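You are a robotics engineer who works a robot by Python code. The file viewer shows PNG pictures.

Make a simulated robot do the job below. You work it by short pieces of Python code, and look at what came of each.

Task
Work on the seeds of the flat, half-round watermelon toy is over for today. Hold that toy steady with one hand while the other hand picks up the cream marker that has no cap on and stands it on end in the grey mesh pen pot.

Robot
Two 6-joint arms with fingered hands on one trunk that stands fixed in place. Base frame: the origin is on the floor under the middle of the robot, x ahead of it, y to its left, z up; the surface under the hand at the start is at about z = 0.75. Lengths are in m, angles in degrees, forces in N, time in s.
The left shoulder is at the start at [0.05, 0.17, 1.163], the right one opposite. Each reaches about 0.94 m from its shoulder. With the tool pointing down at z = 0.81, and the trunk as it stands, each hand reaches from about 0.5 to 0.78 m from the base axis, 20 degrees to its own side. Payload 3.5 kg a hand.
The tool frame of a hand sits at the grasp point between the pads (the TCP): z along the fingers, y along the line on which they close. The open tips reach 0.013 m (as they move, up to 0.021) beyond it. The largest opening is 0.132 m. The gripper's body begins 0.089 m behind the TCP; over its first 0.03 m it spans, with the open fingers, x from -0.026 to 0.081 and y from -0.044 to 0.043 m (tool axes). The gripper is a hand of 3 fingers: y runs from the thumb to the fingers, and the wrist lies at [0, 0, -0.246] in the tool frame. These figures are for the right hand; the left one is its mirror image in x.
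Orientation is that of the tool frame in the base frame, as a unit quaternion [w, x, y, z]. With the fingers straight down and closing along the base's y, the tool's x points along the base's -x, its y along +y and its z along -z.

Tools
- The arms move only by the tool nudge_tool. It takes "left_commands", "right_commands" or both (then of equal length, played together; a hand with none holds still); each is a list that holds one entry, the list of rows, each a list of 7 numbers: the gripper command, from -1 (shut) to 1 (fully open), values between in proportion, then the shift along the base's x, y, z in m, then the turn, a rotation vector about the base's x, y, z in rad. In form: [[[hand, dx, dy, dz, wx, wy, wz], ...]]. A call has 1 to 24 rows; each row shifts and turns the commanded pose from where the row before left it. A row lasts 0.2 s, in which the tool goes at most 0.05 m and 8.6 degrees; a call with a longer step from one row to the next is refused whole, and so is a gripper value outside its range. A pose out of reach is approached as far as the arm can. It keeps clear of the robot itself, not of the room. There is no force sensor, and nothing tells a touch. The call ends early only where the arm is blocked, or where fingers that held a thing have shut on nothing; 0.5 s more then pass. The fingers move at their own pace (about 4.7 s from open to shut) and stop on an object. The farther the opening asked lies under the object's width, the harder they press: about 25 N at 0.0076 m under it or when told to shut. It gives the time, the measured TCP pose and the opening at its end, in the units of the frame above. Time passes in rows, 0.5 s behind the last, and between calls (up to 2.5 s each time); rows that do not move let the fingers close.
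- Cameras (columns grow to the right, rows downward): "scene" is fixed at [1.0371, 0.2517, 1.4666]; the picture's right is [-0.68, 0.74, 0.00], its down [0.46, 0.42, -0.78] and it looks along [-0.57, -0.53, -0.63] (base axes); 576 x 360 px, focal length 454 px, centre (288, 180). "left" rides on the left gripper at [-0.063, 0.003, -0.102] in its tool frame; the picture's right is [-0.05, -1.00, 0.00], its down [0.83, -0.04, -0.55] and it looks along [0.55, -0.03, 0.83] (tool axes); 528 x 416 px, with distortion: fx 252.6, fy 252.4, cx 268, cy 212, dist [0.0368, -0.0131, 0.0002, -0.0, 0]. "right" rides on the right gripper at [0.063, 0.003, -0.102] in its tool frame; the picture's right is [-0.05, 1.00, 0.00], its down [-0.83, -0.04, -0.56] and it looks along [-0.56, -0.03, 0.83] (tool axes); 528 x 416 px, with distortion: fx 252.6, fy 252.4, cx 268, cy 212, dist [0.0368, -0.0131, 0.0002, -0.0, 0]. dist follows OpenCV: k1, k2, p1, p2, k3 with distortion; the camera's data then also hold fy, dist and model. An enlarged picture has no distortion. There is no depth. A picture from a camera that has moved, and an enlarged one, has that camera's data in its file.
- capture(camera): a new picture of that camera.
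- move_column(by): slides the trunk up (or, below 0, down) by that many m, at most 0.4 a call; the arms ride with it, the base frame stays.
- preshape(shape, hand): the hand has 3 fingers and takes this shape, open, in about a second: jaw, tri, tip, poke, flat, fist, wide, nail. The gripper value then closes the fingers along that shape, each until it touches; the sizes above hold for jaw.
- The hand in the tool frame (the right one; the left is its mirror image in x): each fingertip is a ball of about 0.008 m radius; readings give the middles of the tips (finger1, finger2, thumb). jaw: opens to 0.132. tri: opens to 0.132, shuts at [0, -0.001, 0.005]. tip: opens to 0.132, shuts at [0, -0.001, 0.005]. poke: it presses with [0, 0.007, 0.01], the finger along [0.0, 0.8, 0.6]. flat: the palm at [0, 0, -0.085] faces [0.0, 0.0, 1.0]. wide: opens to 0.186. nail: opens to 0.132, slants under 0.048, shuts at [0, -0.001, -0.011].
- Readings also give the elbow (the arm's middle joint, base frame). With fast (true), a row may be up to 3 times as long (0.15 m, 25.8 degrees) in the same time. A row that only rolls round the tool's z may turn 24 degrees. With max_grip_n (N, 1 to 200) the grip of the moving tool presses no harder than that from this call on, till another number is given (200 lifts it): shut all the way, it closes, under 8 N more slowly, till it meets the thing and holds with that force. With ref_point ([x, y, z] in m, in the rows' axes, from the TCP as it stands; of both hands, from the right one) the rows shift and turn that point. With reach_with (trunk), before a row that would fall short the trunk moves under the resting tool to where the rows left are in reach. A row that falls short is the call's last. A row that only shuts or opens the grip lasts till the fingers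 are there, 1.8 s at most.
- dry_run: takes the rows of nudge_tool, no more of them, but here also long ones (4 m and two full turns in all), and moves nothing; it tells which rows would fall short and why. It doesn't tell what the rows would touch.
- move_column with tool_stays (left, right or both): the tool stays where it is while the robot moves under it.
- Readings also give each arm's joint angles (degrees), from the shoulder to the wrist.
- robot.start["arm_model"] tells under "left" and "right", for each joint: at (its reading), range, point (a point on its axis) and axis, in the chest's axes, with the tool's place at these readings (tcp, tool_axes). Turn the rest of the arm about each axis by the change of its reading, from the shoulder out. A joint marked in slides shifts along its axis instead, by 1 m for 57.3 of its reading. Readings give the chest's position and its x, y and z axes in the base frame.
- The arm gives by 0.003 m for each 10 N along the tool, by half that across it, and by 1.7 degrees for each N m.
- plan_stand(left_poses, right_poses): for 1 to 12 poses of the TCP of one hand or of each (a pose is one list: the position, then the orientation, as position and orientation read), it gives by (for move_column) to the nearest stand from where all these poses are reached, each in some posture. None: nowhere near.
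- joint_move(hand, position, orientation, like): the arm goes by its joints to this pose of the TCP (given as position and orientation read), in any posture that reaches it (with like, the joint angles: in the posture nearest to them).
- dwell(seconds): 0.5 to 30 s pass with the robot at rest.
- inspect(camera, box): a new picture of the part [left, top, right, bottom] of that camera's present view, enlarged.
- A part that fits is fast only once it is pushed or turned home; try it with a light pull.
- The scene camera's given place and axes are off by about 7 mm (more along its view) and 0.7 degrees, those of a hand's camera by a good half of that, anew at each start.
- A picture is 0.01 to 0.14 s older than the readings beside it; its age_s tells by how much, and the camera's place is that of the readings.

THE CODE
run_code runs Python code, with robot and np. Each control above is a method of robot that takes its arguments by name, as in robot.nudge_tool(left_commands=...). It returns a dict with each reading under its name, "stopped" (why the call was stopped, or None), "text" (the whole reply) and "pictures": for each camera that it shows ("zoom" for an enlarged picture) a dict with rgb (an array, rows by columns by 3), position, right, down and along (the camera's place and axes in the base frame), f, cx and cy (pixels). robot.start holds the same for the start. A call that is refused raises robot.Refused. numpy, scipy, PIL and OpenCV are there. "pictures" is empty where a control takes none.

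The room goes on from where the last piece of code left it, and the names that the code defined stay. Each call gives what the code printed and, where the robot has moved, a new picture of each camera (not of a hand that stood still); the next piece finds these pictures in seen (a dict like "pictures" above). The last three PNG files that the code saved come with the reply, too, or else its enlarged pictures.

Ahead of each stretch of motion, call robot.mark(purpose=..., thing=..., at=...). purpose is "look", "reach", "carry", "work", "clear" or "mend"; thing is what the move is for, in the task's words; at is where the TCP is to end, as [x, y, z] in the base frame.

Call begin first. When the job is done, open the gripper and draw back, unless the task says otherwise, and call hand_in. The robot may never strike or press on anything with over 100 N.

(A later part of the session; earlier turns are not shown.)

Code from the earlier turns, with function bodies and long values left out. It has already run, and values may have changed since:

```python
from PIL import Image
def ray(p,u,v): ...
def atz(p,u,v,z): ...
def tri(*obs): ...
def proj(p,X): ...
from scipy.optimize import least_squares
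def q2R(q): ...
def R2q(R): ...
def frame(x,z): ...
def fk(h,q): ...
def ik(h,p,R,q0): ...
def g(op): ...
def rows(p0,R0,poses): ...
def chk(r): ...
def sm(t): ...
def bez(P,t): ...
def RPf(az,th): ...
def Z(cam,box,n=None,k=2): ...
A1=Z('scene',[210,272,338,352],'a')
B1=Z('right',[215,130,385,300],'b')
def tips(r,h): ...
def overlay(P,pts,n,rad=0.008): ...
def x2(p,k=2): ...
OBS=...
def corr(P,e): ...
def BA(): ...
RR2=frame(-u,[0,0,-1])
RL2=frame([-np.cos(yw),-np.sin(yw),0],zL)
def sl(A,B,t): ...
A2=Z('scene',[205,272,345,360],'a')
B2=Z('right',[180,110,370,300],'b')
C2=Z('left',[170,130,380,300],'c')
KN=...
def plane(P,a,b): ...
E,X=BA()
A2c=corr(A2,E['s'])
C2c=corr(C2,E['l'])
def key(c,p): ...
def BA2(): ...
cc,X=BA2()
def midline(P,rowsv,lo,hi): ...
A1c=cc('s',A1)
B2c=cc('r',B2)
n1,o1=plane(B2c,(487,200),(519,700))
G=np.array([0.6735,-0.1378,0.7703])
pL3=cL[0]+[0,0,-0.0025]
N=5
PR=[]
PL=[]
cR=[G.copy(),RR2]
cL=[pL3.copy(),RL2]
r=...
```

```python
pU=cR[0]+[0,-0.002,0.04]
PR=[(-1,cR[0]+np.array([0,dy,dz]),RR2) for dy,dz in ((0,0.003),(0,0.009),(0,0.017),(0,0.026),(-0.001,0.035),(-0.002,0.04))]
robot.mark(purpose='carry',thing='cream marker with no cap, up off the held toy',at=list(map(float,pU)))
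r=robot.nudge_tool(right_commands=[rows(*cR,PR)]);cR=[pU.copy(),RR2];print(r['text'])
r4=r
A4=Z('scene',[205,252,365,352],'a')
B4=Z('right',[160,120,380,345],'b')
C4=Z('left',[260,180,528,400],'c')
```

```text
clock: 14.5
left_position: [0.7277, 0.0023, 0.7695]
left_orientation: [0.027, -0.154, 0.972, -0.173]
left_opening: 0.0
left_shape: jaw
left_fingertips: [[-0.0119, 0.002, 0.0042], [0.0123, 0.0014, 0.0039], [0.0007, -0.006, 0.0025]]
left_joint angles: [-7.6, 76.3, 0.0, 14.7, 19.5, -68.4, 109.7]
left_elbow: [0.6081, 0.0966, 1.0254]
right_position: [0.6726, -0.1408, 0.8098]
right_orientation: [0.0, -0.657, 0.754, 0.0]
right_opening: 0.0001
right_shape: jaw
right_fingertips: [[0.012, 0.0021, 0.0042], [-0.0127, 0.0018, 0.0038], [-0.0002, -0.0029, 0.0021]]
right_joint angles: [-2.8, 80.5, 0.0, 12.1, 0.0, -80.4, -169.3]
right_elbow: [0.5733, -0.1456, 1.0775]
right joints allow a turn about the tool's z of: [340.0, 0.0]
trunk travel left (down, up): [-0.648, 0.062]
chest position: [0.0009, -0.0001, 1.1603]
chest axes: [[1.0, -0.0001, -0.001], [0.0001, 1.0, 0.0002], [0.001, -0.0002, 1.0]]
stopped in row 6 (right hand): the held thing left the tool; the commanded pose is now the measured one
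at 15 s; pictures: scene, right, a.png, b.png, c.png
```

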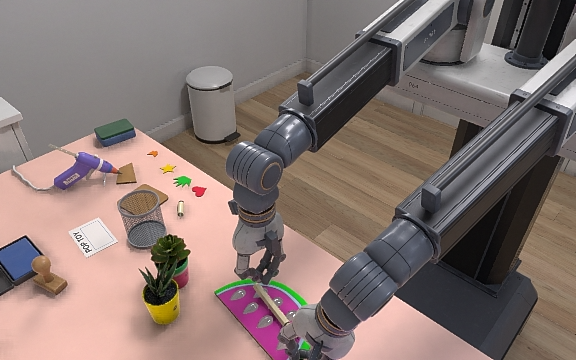

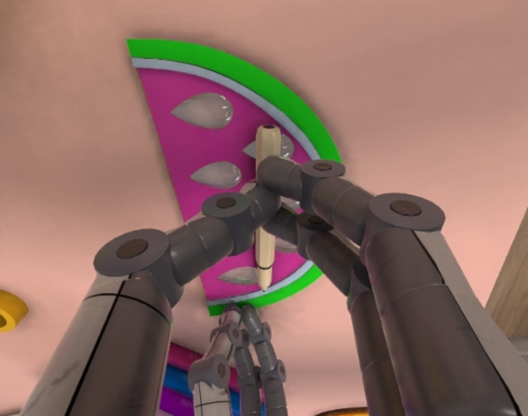

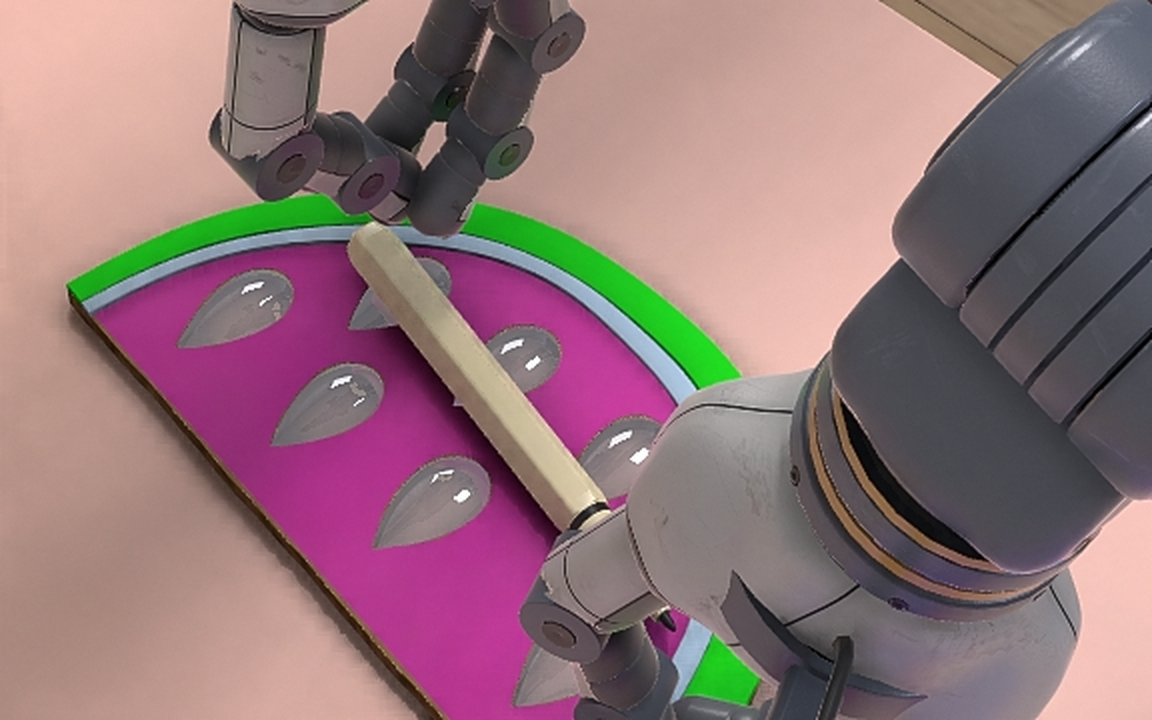

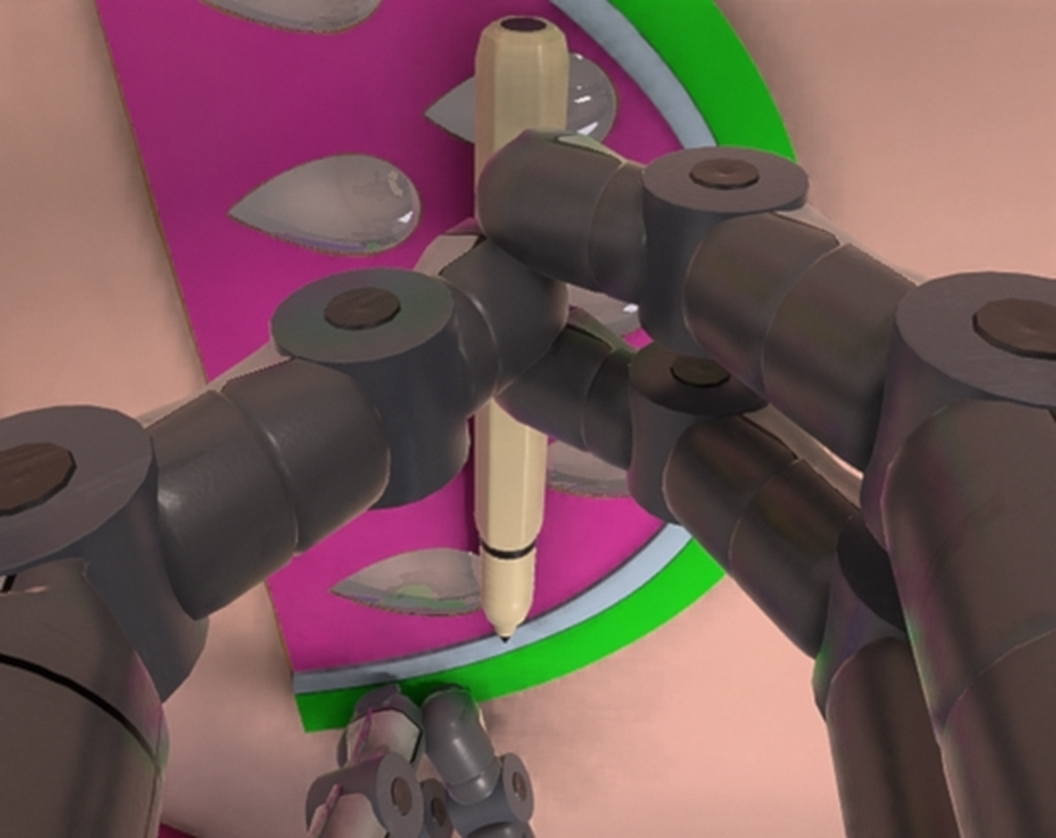

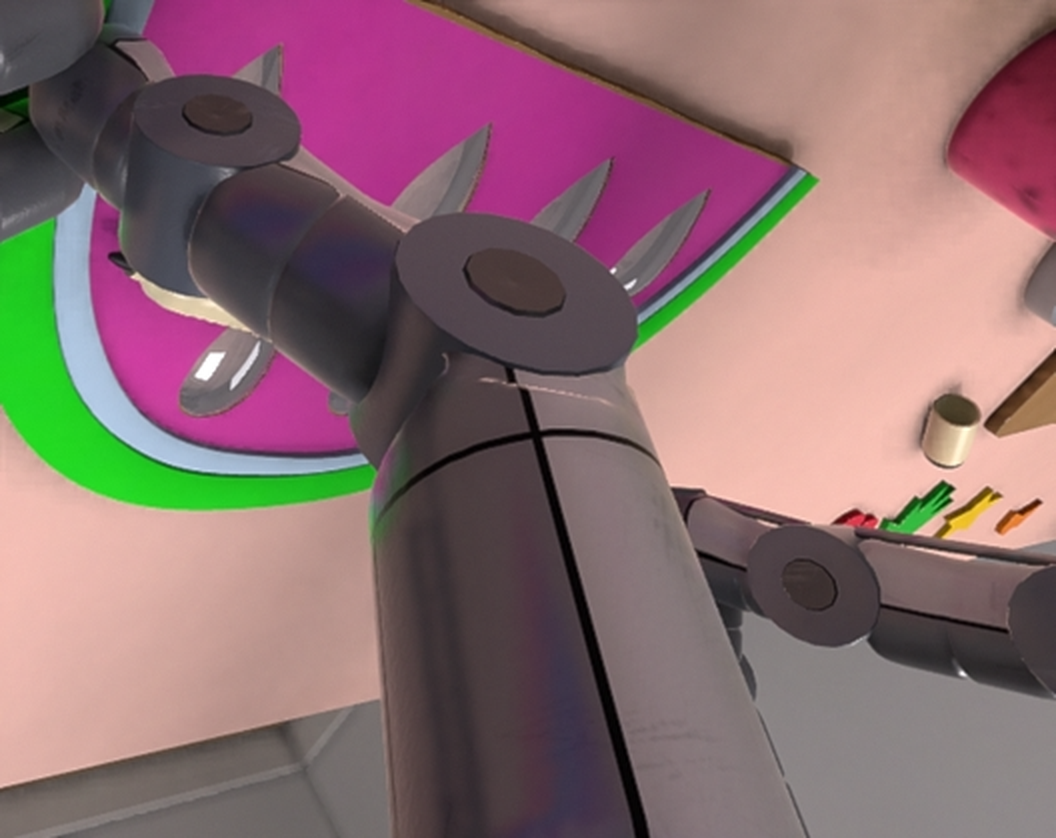

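```python
B4c=cc('r',B4);A4c=cc('s',A4);C4c=cc('l',C4)
print('butt',atz(B4c,523,24,0.764),atz(A4c,365,238,0.764),'tip',tri((B4c,505,641),(C4c,108,256),(A4c,674,629)))
for nm,a,b in (('s2',(425,113),(348,330)),('s6',(228,212),(271,446)),('s5',(330,589),(513,706))):print(nm,tri((B4c,*a),(A4c,*b)))
cR=[np.array(r['right_position']),q2R(r['right_orientation'])]
pH=np.array([0.6730,-0.1395,0.787])
robot.mark(purpose='mend',thing='cream marker with no cap, to grip it anew with the nails',at=list(map(float,pH)))
r=robot.preshape(shape='nail',hand='right');print(r['right_position'],r['right_opening'],r['right_fingertips'])
N=18
PR=[(g(0.027),cR[0]+(pH-cR[0])*sm(i/N),sl(cR[1],RR2,i/N)) for i in range(1,N+1)]
r=robot.nudge_tool(right_commands=[rows(*cR,PR)]);cR=[pH.copy(),RR2];print(r['text']);print(tips(r,'right'))
r5=r
A5=Z('scene',[205,252,333,332],'a')
B5=Z('right',[170,110,370,310],'b')
C5=Z('left',[380,220,528,340],'c')
```

```text
butt [ 0.6689 -0.1597  0.764 ] [ 0.6687 -0.1607  0.764 ] tip (array([ 0.6992, -0.0228,  0.7628]), [0.0006, 0.0005, 0.0007])
s2 (array([ 0.6883, -0.1468,  0.7563]), [0.0005, 0.0005])
s6 (array([ 0.7267, -0.1357,  0.7565]), [0.0003, 0.0003])
s5 (array([ 0.7372, -0.0405,  0.7567]), [0.0005, 0.0005])
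[0.6726, -0.1405, 0.8097] 0.1323 [[0.0113, 0.0718, 0.0066], [-0.0119, 0.0703, 0.0068], [-0.0002, -0.0707, 0.0056]]
clock: 21.1
left_position: [0.7277, 0.0018, 0.7698]
left_orientation: [0.027, -0.154, 0.972, -0.173]
left_opening: 0.0
left_shape: jaw
left_fingertips: [[-0.0119, 0.002, 0.0042], [0.0123, 0.0014, 0.0039], [0.0007, -0.006, 0.0025]]
left_joint angles: [-7.7, 76.3, 0.0, 14.7, 19.4, -68.4, 109.8]
left_elbow: [0.6061, 0.0954, 1.0256]
right_position: [0.6727, -0.1383, 0.7881]
right_orientation: [0.0, -0.657, 0.754, 0.0]
right_opening: 0.0265
right_shape: nail
right_fingertips: [[0.0118, 0.0222, -0.0111], [-0.0117, 0.0209, -0.01], [-0.0001, -0.0227, -0.0114]]
right_joint angles: [-2.9, 78.5, 0.0, 12.3, 0.0, -78.4, -169.2]
right_elbow: [0.5734, -0.1447, 1.0558]
right joints allow a turn about the tool's z of: [340.0, 0.0]
trunk travel left (down, up): [-0.648, 0.062]
chest position: [0.0009, 0.0, 1.1603]
chest axes: [[1.0, 0.0, -0.001], [0.0, 1.0, 0.0], [0.001, 0.0, 1.0]]
[[ 0.6491 -0.147   0.7992]
 [ 0.6536 -0.1239  0.7981]
 [ 0.6952 -0.1413  0.7995]]
at 21 s; pictures: scene, right, a.png, b.png, c.png
```

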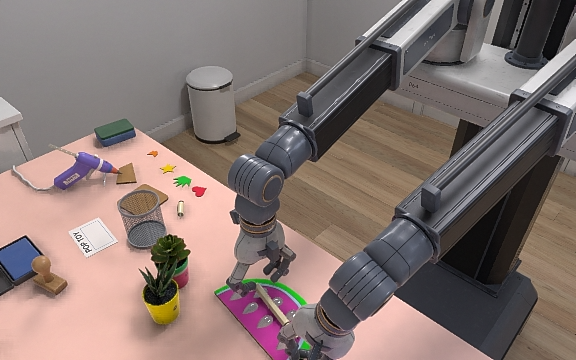

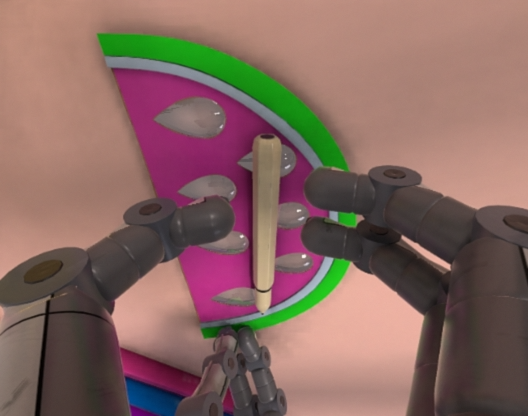

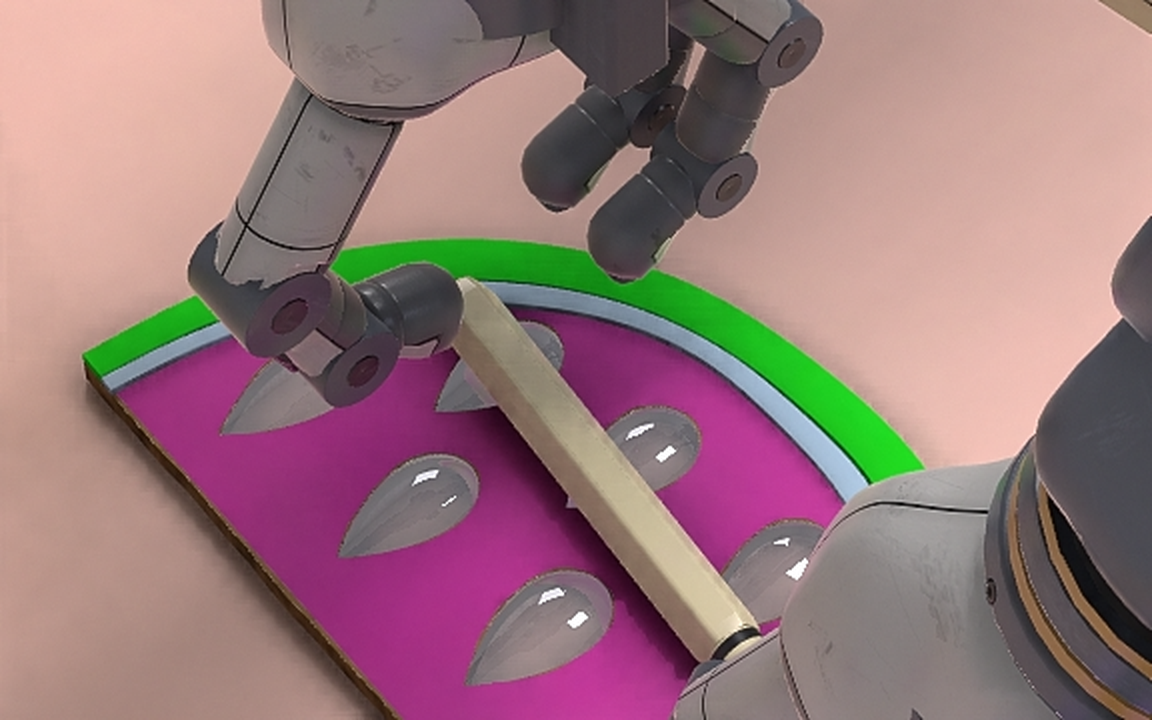

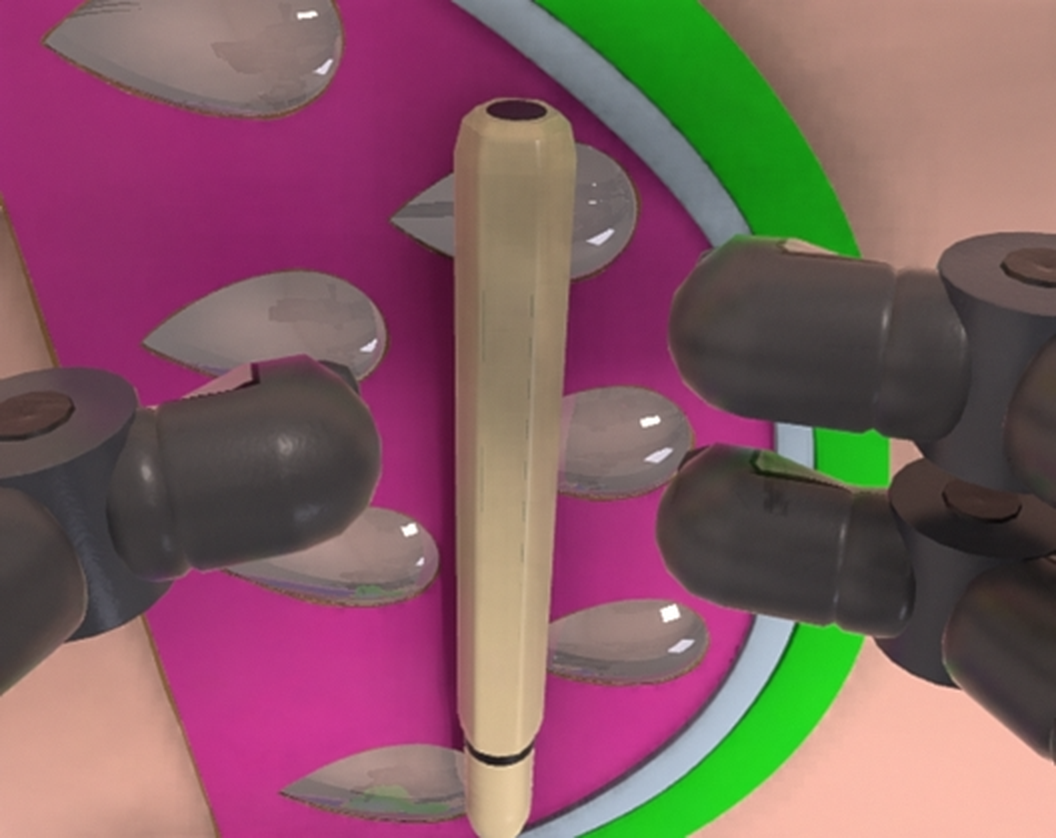

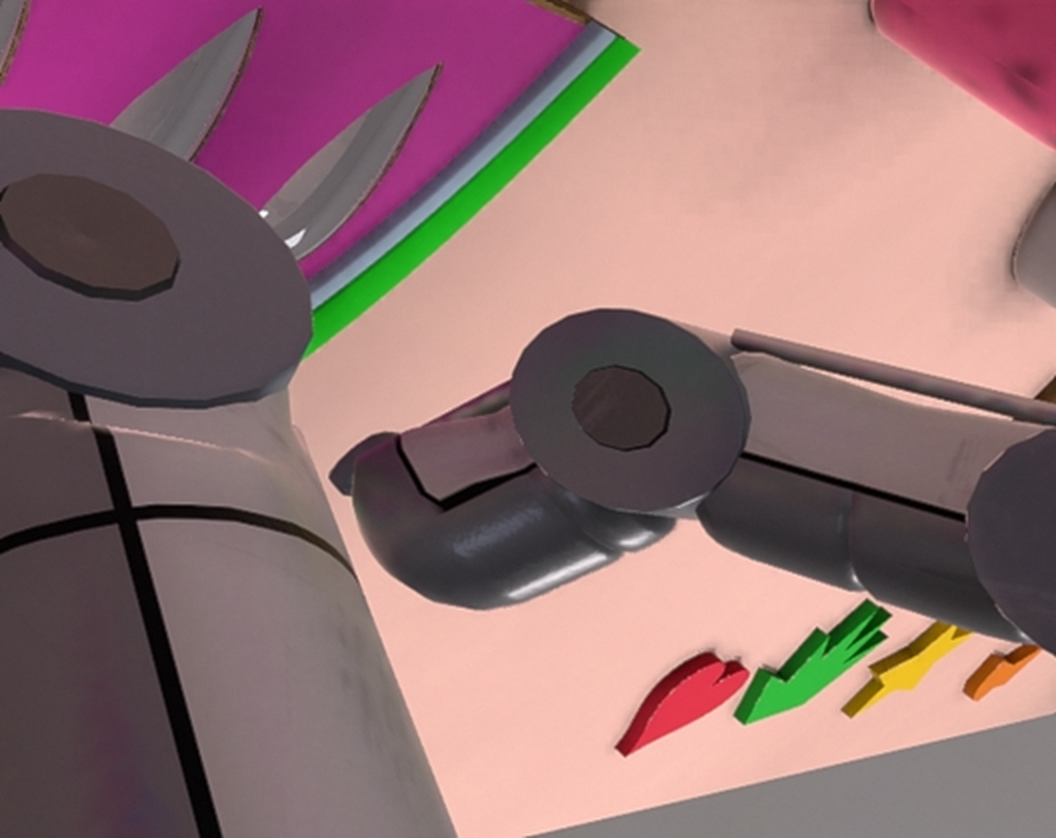

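```python
OBS.update({
'n_s1':[('s',A5,219,435,2),('r',B5,41,40,3),('l',C5,441,63,4)],
'n_s6':[('s',A5,337,557,2),('r',B5,141,344,3),('l',C5,260,8,4)],
'n_s2':[('s',A5,434,412,2),('r',B5,389,220,3)],
'n_cR':[('s',A5,83,355,2),('l',C5,640,49,4)],
'n_butt':[('r',B5,516,109,3),('r',B4,523,24,3),('s',A4,366,238,8)],
'n_tip':[('r',B4,505,641,3),('l',C4,108,256,3),('s',A4,674,629,3)],
})
OBS['n_s2'].append(('r',B4,425,113,3));OBS['n_s6'].append(('r',B4,228,212,3))
tr=tips(r5,'right')
KN+=[('s',A5,560,168,4,tr[0]),('s',A5,626,240,4,tr[1]),('s',A5,424,302,4,tr[2]),('r',B5,757,327,7,tr[0]),('r',B5,736,525,7,tr[1]),('r',B5,296,444,7,tr[2])]
cc,X=BA2()
def crop(P,box,k,n):
    im=Image.fromarray(P['rgb']).crop(box);im.resize((im.width*k,im.height*k),Image.BICUBIC).save(n+'.png')
crop(A4,(320,200,640,550),3,'a')
B5c=cc('r',B5);A4c=cc('s',A4);A5c=cc('s',A5)
n1,o1=plane(B5c,(515,200),(501,700))
print('w',np.linalg.norm(atz(B5c,455,200,.764)-atz(B5c,575,200,.764)),np.linalg.norm(atz(B5c,458,700,.763)-atz(B5c,545,700,.763)))
for P,vs in ((A4,(270,340,420,490)),(A5,(420,520,620))):
    for v in vs:
        row=P['rgb'][v].astype(int);m=(row[:,1]>row[:,2])&(row[:,0]>row[:,1]);xs=np.where(m)[0]
        runs=np.split(xs,np.where(np.diff(xs)>1)[0]+1);print(v,[(int(a[0]),int(a[-1]+1)) for a in runs if len(a)>30 and 330<a[0]<700])
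```

```text
rms 0.4868153097220221 2.1821487882730497
{'s': array([ 0.0036, -0.0009, -0.006 , -0.002 ,  0.0054, -0.0005]), 'r': array([-0.001 ,  0.0038,  0.0056,  0.0094, -0.0015, -0.0046]), 'l': array([ 0.0003, -0.0032, -0.0048,  0.0005, -0.0003,  0.0035])}
s1 [ 0.7207 -0.1752  0.7561] [0.0005 0.0005 0.0007]
s6 [ 0.7252 -0.1348  0.7562] [0.0004 0.0005 0.0006]
s7 [ 0.7291 -0.0945  0.7563] [0.0005 0.0005 0.0007]
s5 [ 0.7372 -0.0396  0.7565] [0.0005 0.0006 0.0007]
s2 [ 0.6866 -0.1455  0.7561] [0.0004 0.0004 0.0006]
cornerR [ 0.7271 -0.2108  0.758 ] [0.0005 0.0006 0.0008]
cornerL [0.7586 0.0084 0.7576] [0.0007 0.0008 0.0011]
tip [ 0.6893 -0.0213  0.7628] [0.0005 0.0006 0.0008]
butt [ 0.6703 -0.1605  0.7644] [0.0004 0.0007 0.002 ]
card1 [ 0.7709 -0.5684  0.751 ] [0.0017 0.0017 0.0025]
card2 [ 0.7816 -0.4688  0.751 ] [0.0015 0.0014 0.0021]
rim [ 0.7273 -0.4378  0.8459] [0.0016 0.0015 0.0021]
base [ 0.7284 -0.4372  0.7555] [0.0018 0.0017 0.0028]
star [ 0.5543 -0.6025  0.7522] [0.0021 0.0026 0.0044]
heart [ 0.5556 -0.4744  0.7493] [0.0018 0.0019 0.0037]
n_s1 [ 0.7236 -0.176   0.7563] [0.0005 0.0006 0.0008]
n_s6 [ 0.7273 -0.1356  0.7564] [0.0005 0.0005 0.0007]
n_s2 [ 0.689  -0.1468  0.7563] [0.0005 0.0005 0.0008]
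n_cR [ 0.7306 -0.211   0.7585] [0.0007 0.001  0.0012]
n_butt [ 0.6697 -0.16    0.7644] [0.0005 0.0008 0.0026]
n_tip [ 0.6997 -0.0228  0.7627] [0.0007 0.0008 0.001 ]
w 0.014407519301737979 0.014425230192402834
270 [(358, 427), (630, 889)]
340 [(411, 479)]
420 [(474, 543)]
490 [(528, 605), (635, 684)]
420 [(510, 594)]
520 [(589, 674)]
620 [(666, 762)]
at 21 s; pictures: a.png
```

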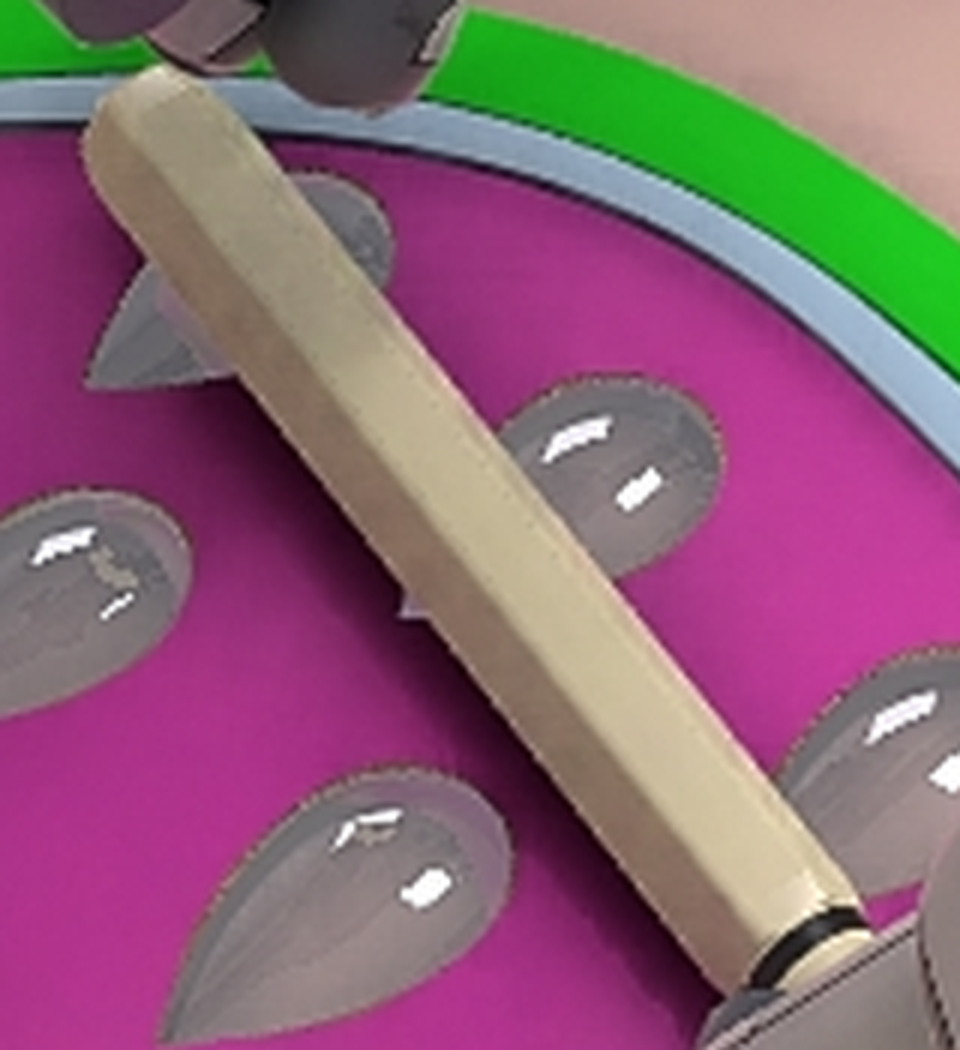

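```python
for P,L in ((A4c,[(270,358,427),(340,409,481),(420,472,544),(490,528,600)]),(A5c,[(420,507,597),(520,586,676),(620,666,756)])):
    for v,a,b in L:
        o,d=ray(P,(a+b)/2,v+.5);print(o+d*((o1-o)@n1)/(d@n1))
Bt=X['n_butt'];u=X['n_tip']-Bt;print(np.linalg.norm(u));u[2]=0;u/=np.linalg.norm(u);n_=np.array([u[1],-u[0],0]);print(u)
for nm,uv in dict(s2tip=(389,220),s2top=(575,143),s2end=(637,205),s2bot=(568,281),s3top=(625,386),s3end=(694,440),s3bot=(600,499),s6end=(386,335),s6top=(300,270),s1bot=(260,119),s1end=(343,40),s7top=(370,506),s7end=(440,560),blue1=(660,160),blue2=(712,243),blue3=(775,430)).items():
    P=atz(B5c,*uv,0.7565);print(nm,P,'along',round((P-Bt)@u,4),'across',round((P-Bt)@n_,4))
```

```text
[ 0.6726 -0.146   0.766 ]
[ 0.678  -0.1214  0.7639]
[ 0.6843 -0.0928  0.7632]
[ 0.6896 -0.0685  0.7631]
[ 0.6777 -0.123   0.7638]
[ 0.684  -0.0943  0.7633]
[ 0.6901 -0.0664  0.7632]
0.14044885501140902
[0.2135 0.977  0.    ]
s2tip [ 0.689  -0.1468  0.7565] along 0.0171 across 0.016
s2top [ 0.6638 -0.1523  0.7565] along 0.0063 across -0.0074
s2end [ 0.6573 -0.1429  0.7565] along 0.0141 across -0.0158
s2bot [ 0.6677 -0.134   0.7565] along 0.025 across -0.0075
s3top [ 0.6624 -0.1164  0.7565] along 0.0411 across -0.0165
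s3end [ 0.6537 -0.1054  0.7565] along 0.0499 across -0.0273
s3bot [ 0.6688 -0.0973  0.7565] along 0.0611 across -0.0143
s6end [ 0.6936 -0.1306  0.7565] along 0.0339 across 0.017
s6top [ 0.7023 -0.1421  0.7565] along 0.0245 across 0.0281
s1bot [ 0.7012 -0.1624  0.7565] along 0.0045 across 0.0312
s1end [ 0.6886 -0.1695  0.7565] along -0.0052 across 0.0205
s7top [ 0.7035 -0.1024  0.7565] along 0.0635 across 0.0207
s7end [ 0.6954 -0.09    0.7565] along 0.074 across 0.0101
blue1 [ 0.6537 -0.1482  0.7565] along 0.0082 across -0.0181
blue2 [ 0.6484 -0.1359  0.7565] along 0.019 across -0.026
blue3 [ 0.6419 -0.105   0.7565] along 0.0478 across -0.0389
at 21 s; pictures: none, as the robot has not moved
```

```python
C5c=cc('l',C5);Rr=q2R(r5['right_orientation']);pr=np.array(r5['right_position'])
for nm,ob in dict(f1=[(A5c,556,210),(B5c,703,257)],f2=[(A5c,621,282),(B5c,686,457)],th=[(C5c,336,484),(B5c,353,372)],b1=[(A5c,560,168),(B5c,757,327)],b2=[(A5c,626,240),(B5c,736,525)],bt=[(A5c,424,302),(B5c,296,444)],kn=[(A5c,366,371),(C5c,621,408)]).items():
    P,e=tri(*ob);print(nm,P,Rr.inv().apply(P-pr),e)
Z('right',[200,180,260,228],'a');Z('scene',[232,258,292,296],'b');Z('left',[420,255,480,303],'c')
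```

```text
f1 [ 0.6516 -0.1479  0.7867] [0.0124 0.0195 0.0014] [0.0011, 0.0011]
f2 [ 0.6561 -0.1242  0.7873] [-0.0117  0.0184  0.0008] [0.0008, 0.0008]
th [ 0.689  -0.1435  0.7902] [ 0.0029 -0.0168 -0.0021] [0.001, 0.001]
b1 [ 0.6497 -0.1469  0.8   ] [ 0.0117  0.0216 -0.0119] [0.0001, 0.0001]
b2 [ 0.6534 -0.124   0.7994] [-0.0115  0.0211 -0.0113] [0.0001, 0.0001]
bt [ 0.6939 -0.1426  0.801 ] [ 0.0014 -0.0216 -0.0129] [0.0005, 0.0005]
kn [ 0.7166 -0.1349  0.8073] [-0.0094 -0.043  -0.0192] [0.0003, 0.0003]
at 21 s; pictures: a.png, b.png, c.png
```

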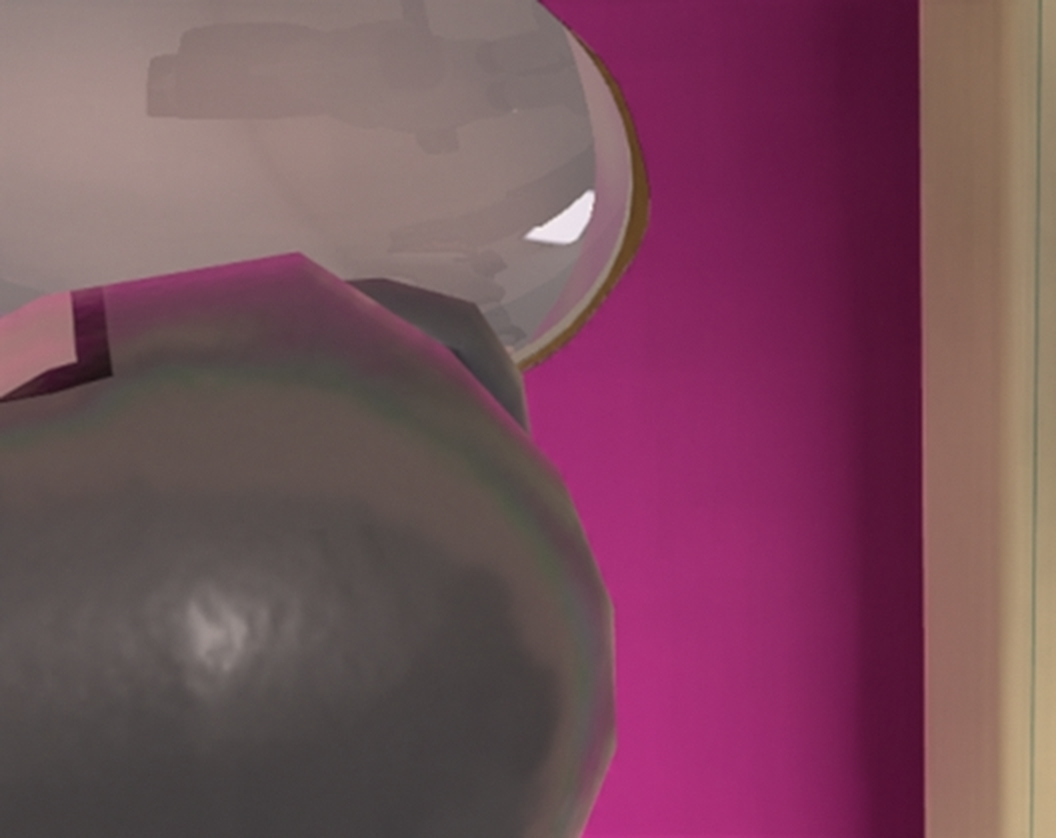

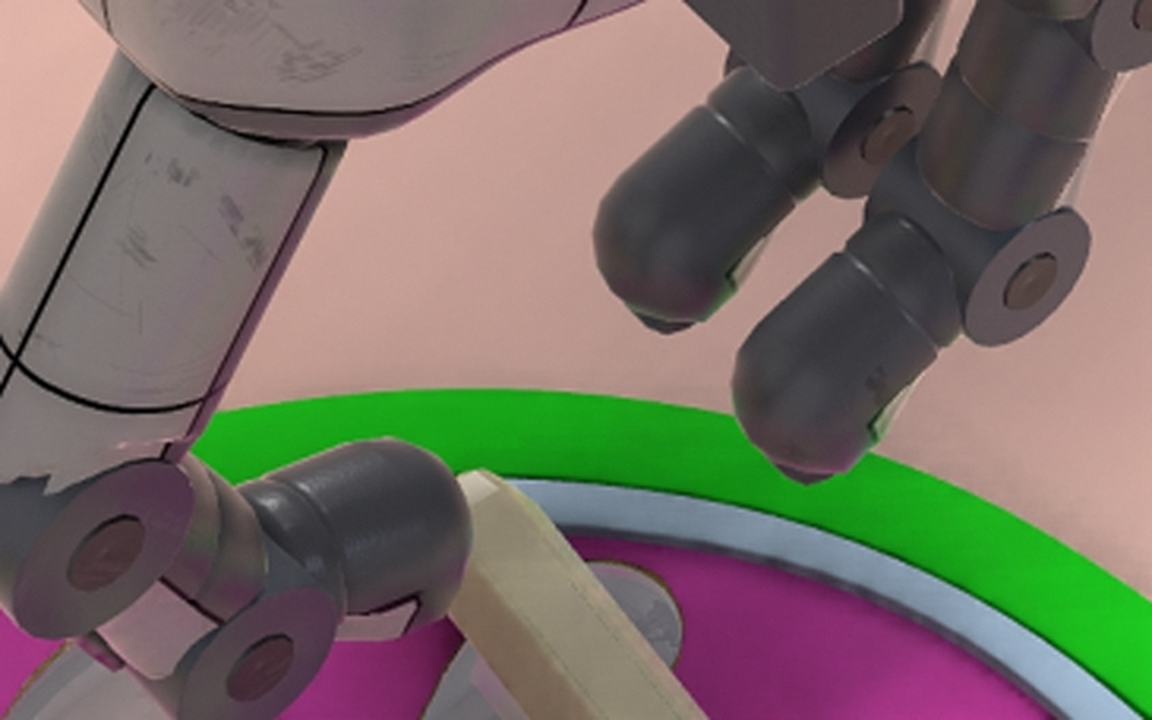

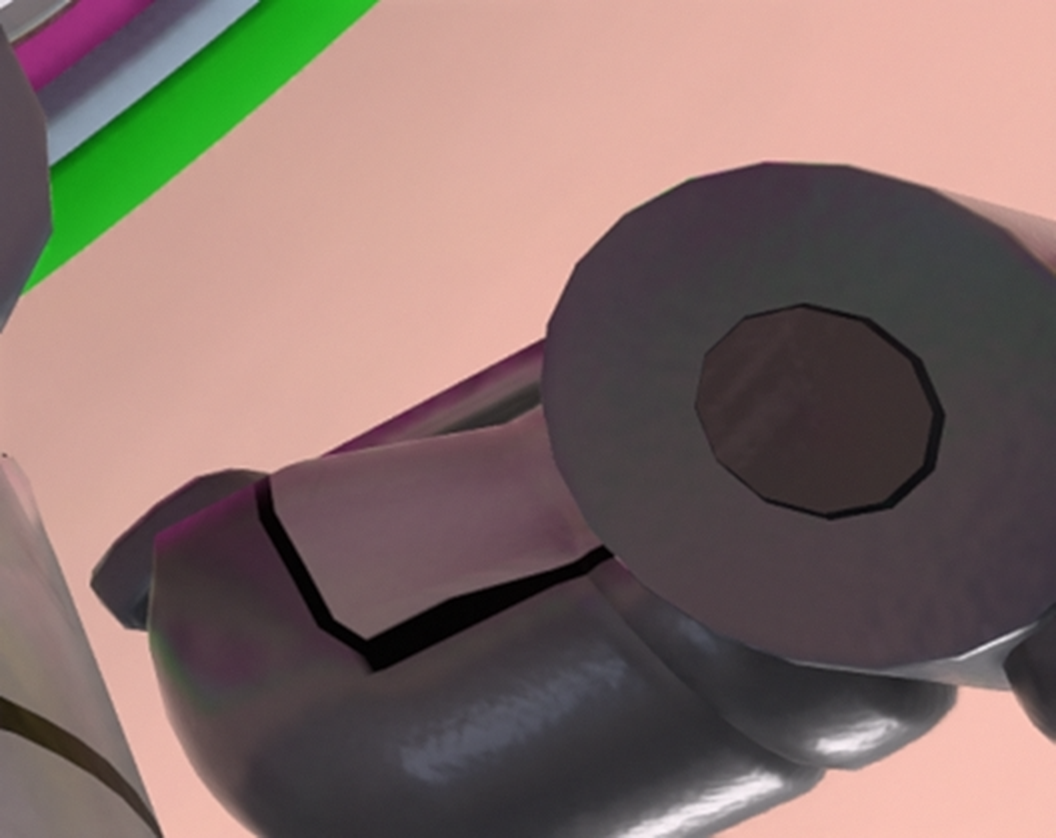

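```python
RR3=frame(-u,[0,0,-1]);G=np.array([0.6750,-0.1360,0.7530])
N=8
PR=[(g(0.027),bez([cR[0],G+[0,0,0.015],G],sm(i/N)),sl(cR[1],RR3,sm(i/5))) for i in range(1,N+1)]
robot.mark(purpose='mend',thing='cream marker with no cap, gripped anew with the nails',at=list(map(float,G)))
r=robot.nudge_tool(right_commands=[rows(*cR,PR)]);cR=[G.copy(),RR3]
print(r['stopped'],r['right_position'],r['right_fingertips'],tips(r,'right'))
B6a=Z('right',[170,110,370,310],'c')
if r['stopped'] is None:
    r=robot.nudge_tool(right_commands=[[[-1,0,0,0,0,0,0]]],max_grip_n=5);print(r['text']);print(tips(r,'right'))
r6=r
A6=Z('scene',[205,260,333,340],'a')
B6=Z('right',[170,110,370,310],'b')
```

```text
None [0.6745, -0.1343, 0.7552] [[0.0118, 0.0222, -0.0111], [-0.0117, 0.0209, -0.01], [-0.0001, -0.0227, -0.0114]] [[ 0.6503 -0.1411  0.7663]
 [ 0.6566 -0.1184  0.7652]
 [ 0.6967 -0.1391  0.7666]]
clock: 24.6
left_position: [0.7277, 0.0018, 0.7698]
left_orientation: [0.028, -0.155, 0.972, -0.172]
left_opening: 0.0
left_shape: jaw
left_fingertips: [[-0.0119, 0.002, 0.0042], [0.0123, 0.0014, 0.0039], [0.0007, -0.006, 0.0025]]
left_joint angles: [-7.7, 76.3, 0.0, 14.7, 19.4, -68.4, 109.8]
left_elbow: [0.6061, 0.0954, 1.0256]
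right_position: [0.6744, -0.1342, 0.7549]
right_orientation: [0.0, -0.627, 0.779, 0.001]
right_opening: 0.0101
right_shape: nail
right_fingertips: [[0.0129, 0.0125, -0.0107], [-0.0125, 0.0109, -0.0102], [-0.0006, -0.0156, -0.0123]]
right_joint angles: [-3.2, 75.5, 0.0, 12.9, 0.1, -75.4, -164.4]
right_elbow: [0.577, -0.1418, 1.0278]
right joints allow a turn about the tool's z of: [330.0, 0.0]
trunk travel left (down, up): [-0.648, 0.062]
chest position: [0.0009, 0.0001, 1.1603]
chest axes: [[1.0, 0.0, -0.001], [0.0, 1.0, 0.0], [0.001, 0.0, 1.0]]
[[ 0.6594 -0.1441  0.7656]
 [ 0.6664 -0.1197  0.7651]
 [ 0.6898 -0.137   0.7672]]
at 25 s; pictures: scene, right, c.png, a.png, b.png
```

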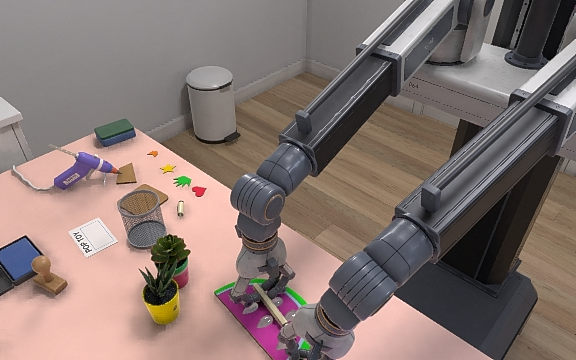

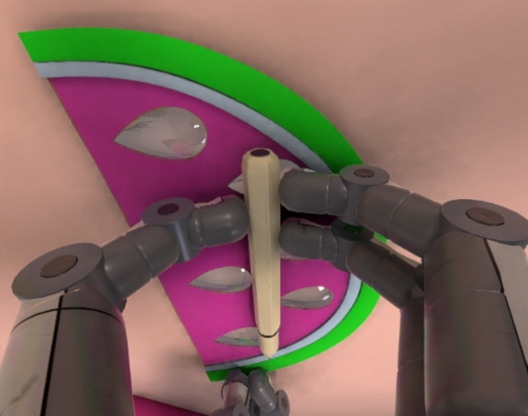

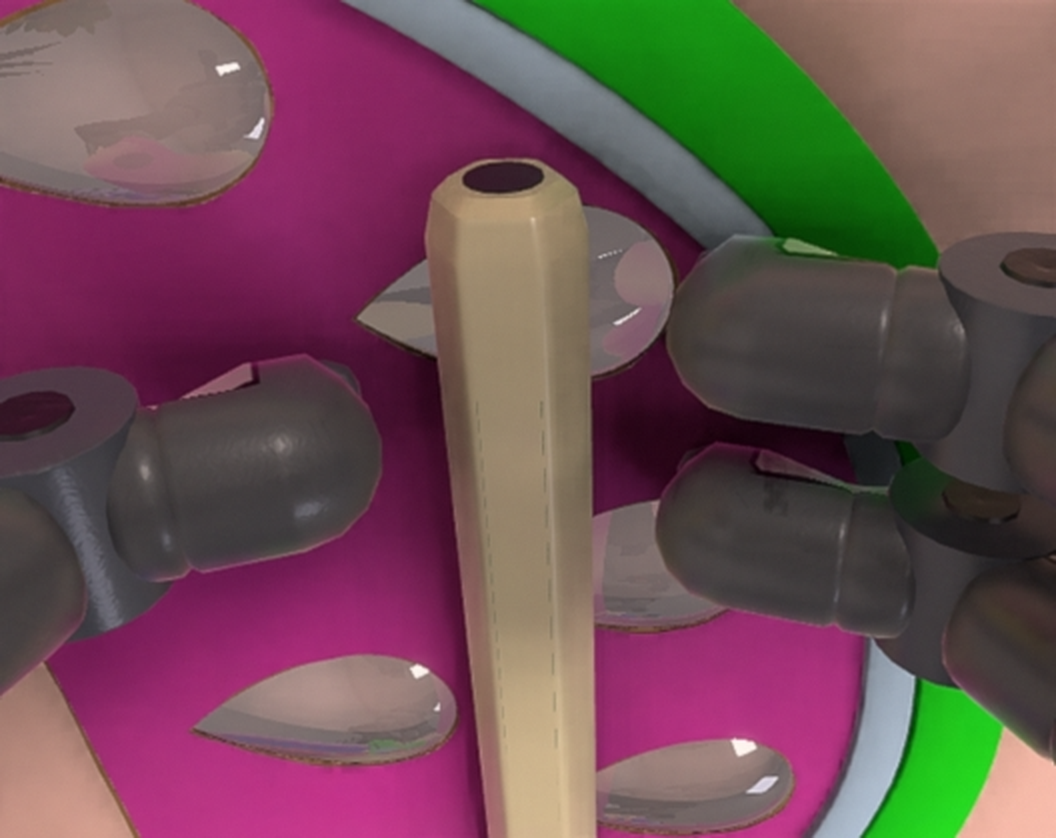

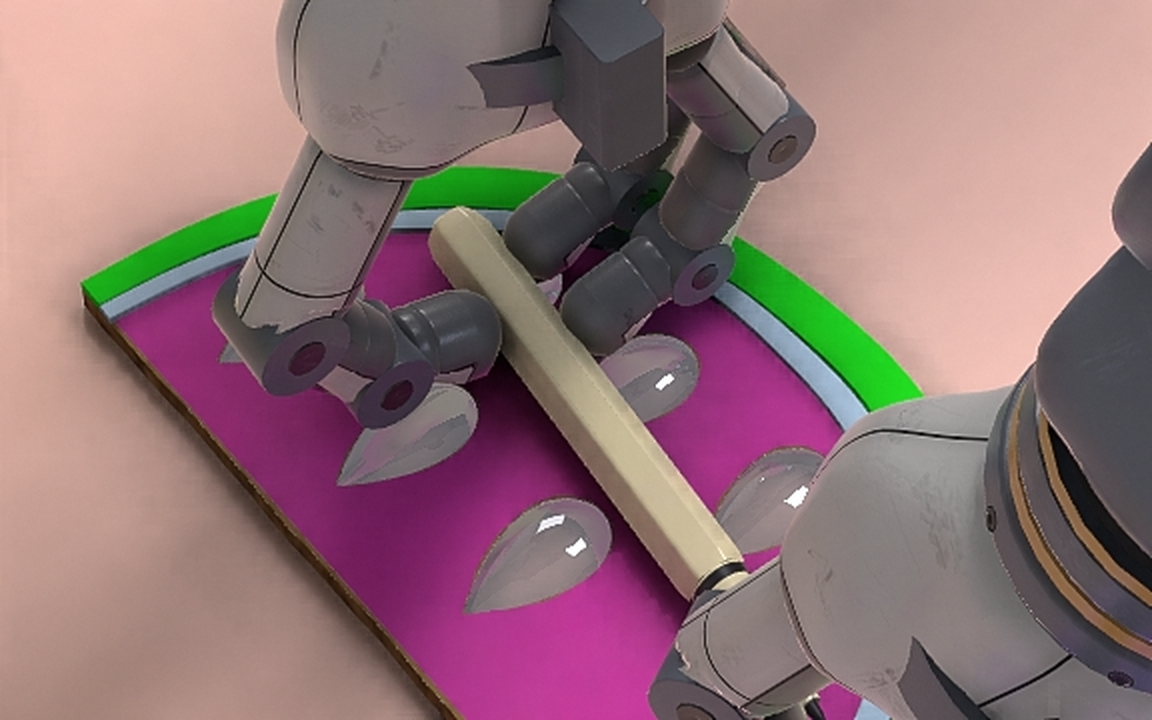

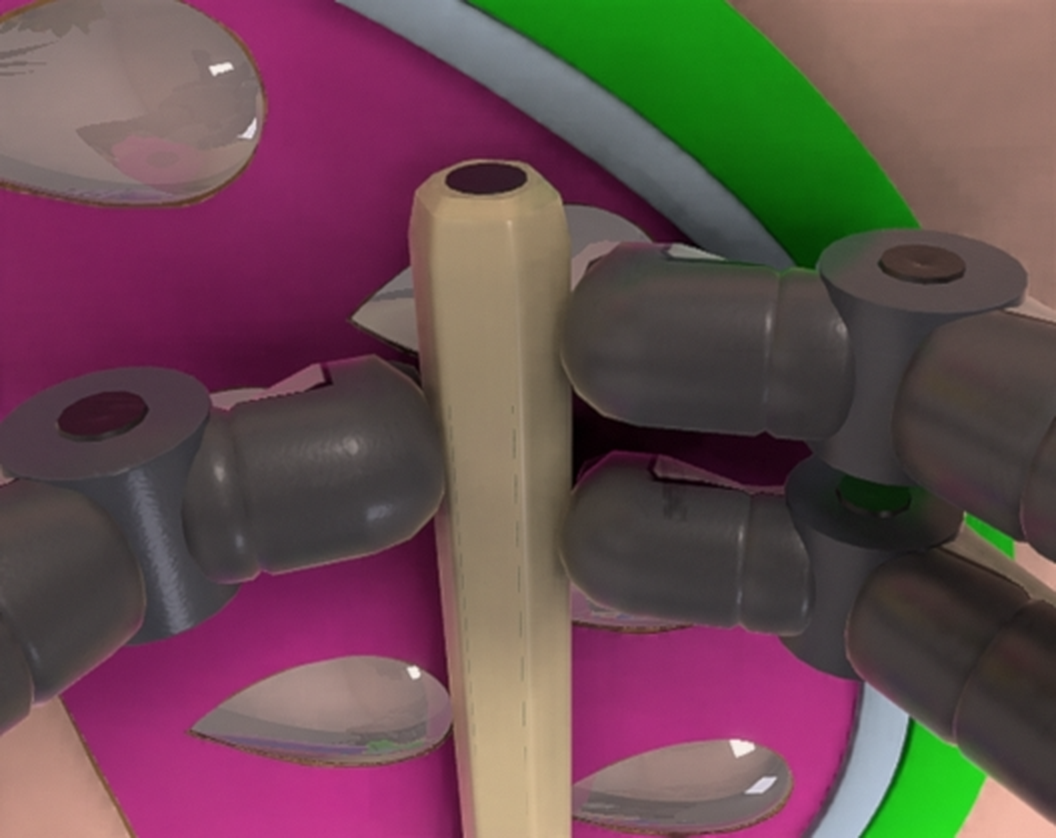

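```python
G2=cR[0]+[0,0,-0.0022]
robot.mark(purpose='mend',thing='cream marker with no cap, nails seated on the toy',at=list(map(float,G2)))
r=robot.nudge_tool(right_commands=[[[-1,0,0,-0.0012,0,0,0],[-1,0,0,-0.001,0,0,0]]]);cR[0]=G2.copy()
print(r['stopped'],r['right_position'],r['right_opening'],r['right_fingertips'],tips(r,'right'))
r7=r
A7=Z('scene',[205,260,333,340],'a')
B7=Z('right',[170,110,370,310],'b')
```

```text
None [0.6754, -0.1336, 0.7531] 0.0101 [[0.0129, 0.0125, -0.0107], [-0.0125, 0.0109, -0.0102], [-0.0006, -0.0156, -0.0123]] [[ 0.6604 -0.1435  0.7638]
 [ 0.6674 -0.1191  0.7633]
 [ 0.6908 -0.1364  0.7654]]
at 25 s; pictures: scene, a.png, b.png
```

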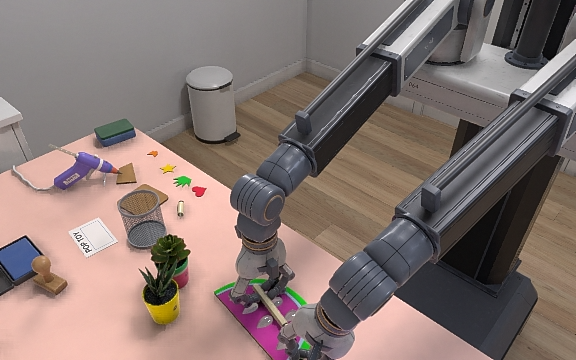

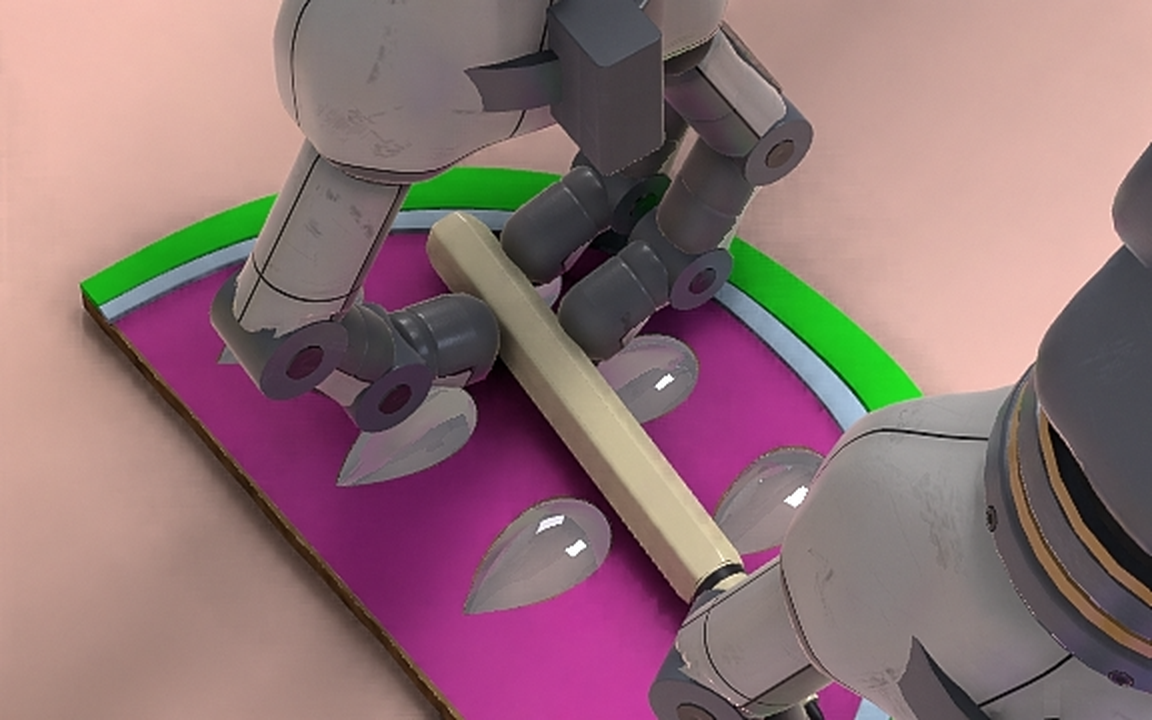

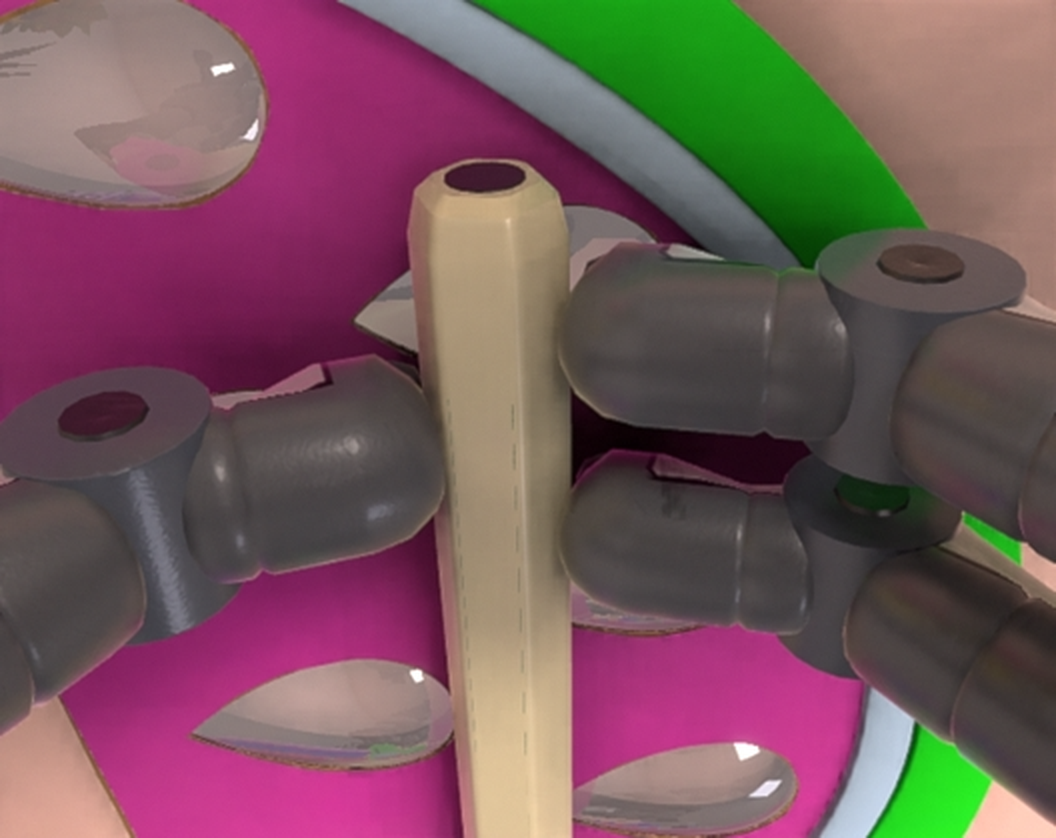

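```python
pU=cR[0]+[0,0,0.04]
PR=[(-1,cR[0]+np.array([0,0,dz]),RR3) for dz in (0.004,0.011,0.019,0.027,0.035,0.04)]
robot.mark(purpose='carry',thing='cream marker with no cap, up off the held toy',at=list(map(float,pU)))
r=robot.nudge_tool(right_commands=[rows(*cR,PR)]);cR=[pU.copy(),RR3];print(r['text'])
r8=r
A8=Z('scene',[205,252,365,352],'a')
B8=Z('right',[170,110,370,310],'b')
C8=Z('left',[260,180,528,400],'c')
```

```text
clock: 26.7
left_position: [0.7284, 0.0005, 0.7709]
left_orientation: [0.028, -0.155, 0.972, -0.172]
left_opening: 0.0
left_shape: jaw
left_fingertips: [[-0.0119, 0.002, 0.0042], [0.0123, 0.0014, 0.0039], [0.0007, -0.006, 0.0025]]
left_joint angles: [-7.7, 76.3, 0.0, 14.7, 19.4, -68.4, 109.8]
left_elbow: [0.6061, 0.0954, 1.0256]
right_position: [0.6746, -0.1347, 0.7918]
right_orientation: [0.0, -0.627, 0.779, 0.0]
right_opening: 0.0097
right_shape: nail
right_fingertips: [[0.0129, 0.0125, -0.0107], [-0.0125, 0.0109, -0.0102], [-0.0006, -0.0156, -0.0123]]
right_joint angles: [-3.3, 78.8, 0.0, 12.4, 0.1, -78.7, -164.4]
right_elbow: [0.5748, -0.1428, 1.0613]
right joints allow a turn about the tool's z of: [330.0, 0.0]
trunk travel left (down, up): [-0.648, 0.062]
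chest position: [0.0009, 0.0, 1.1603]
chest axes: [[1.0, 0.0, -0.001], [0.0, 1.0, 0.0001], [0.001, -0.0001, 1.0]]
at 27 s; pictures: scene, right, a.png, b.png, c.png
```

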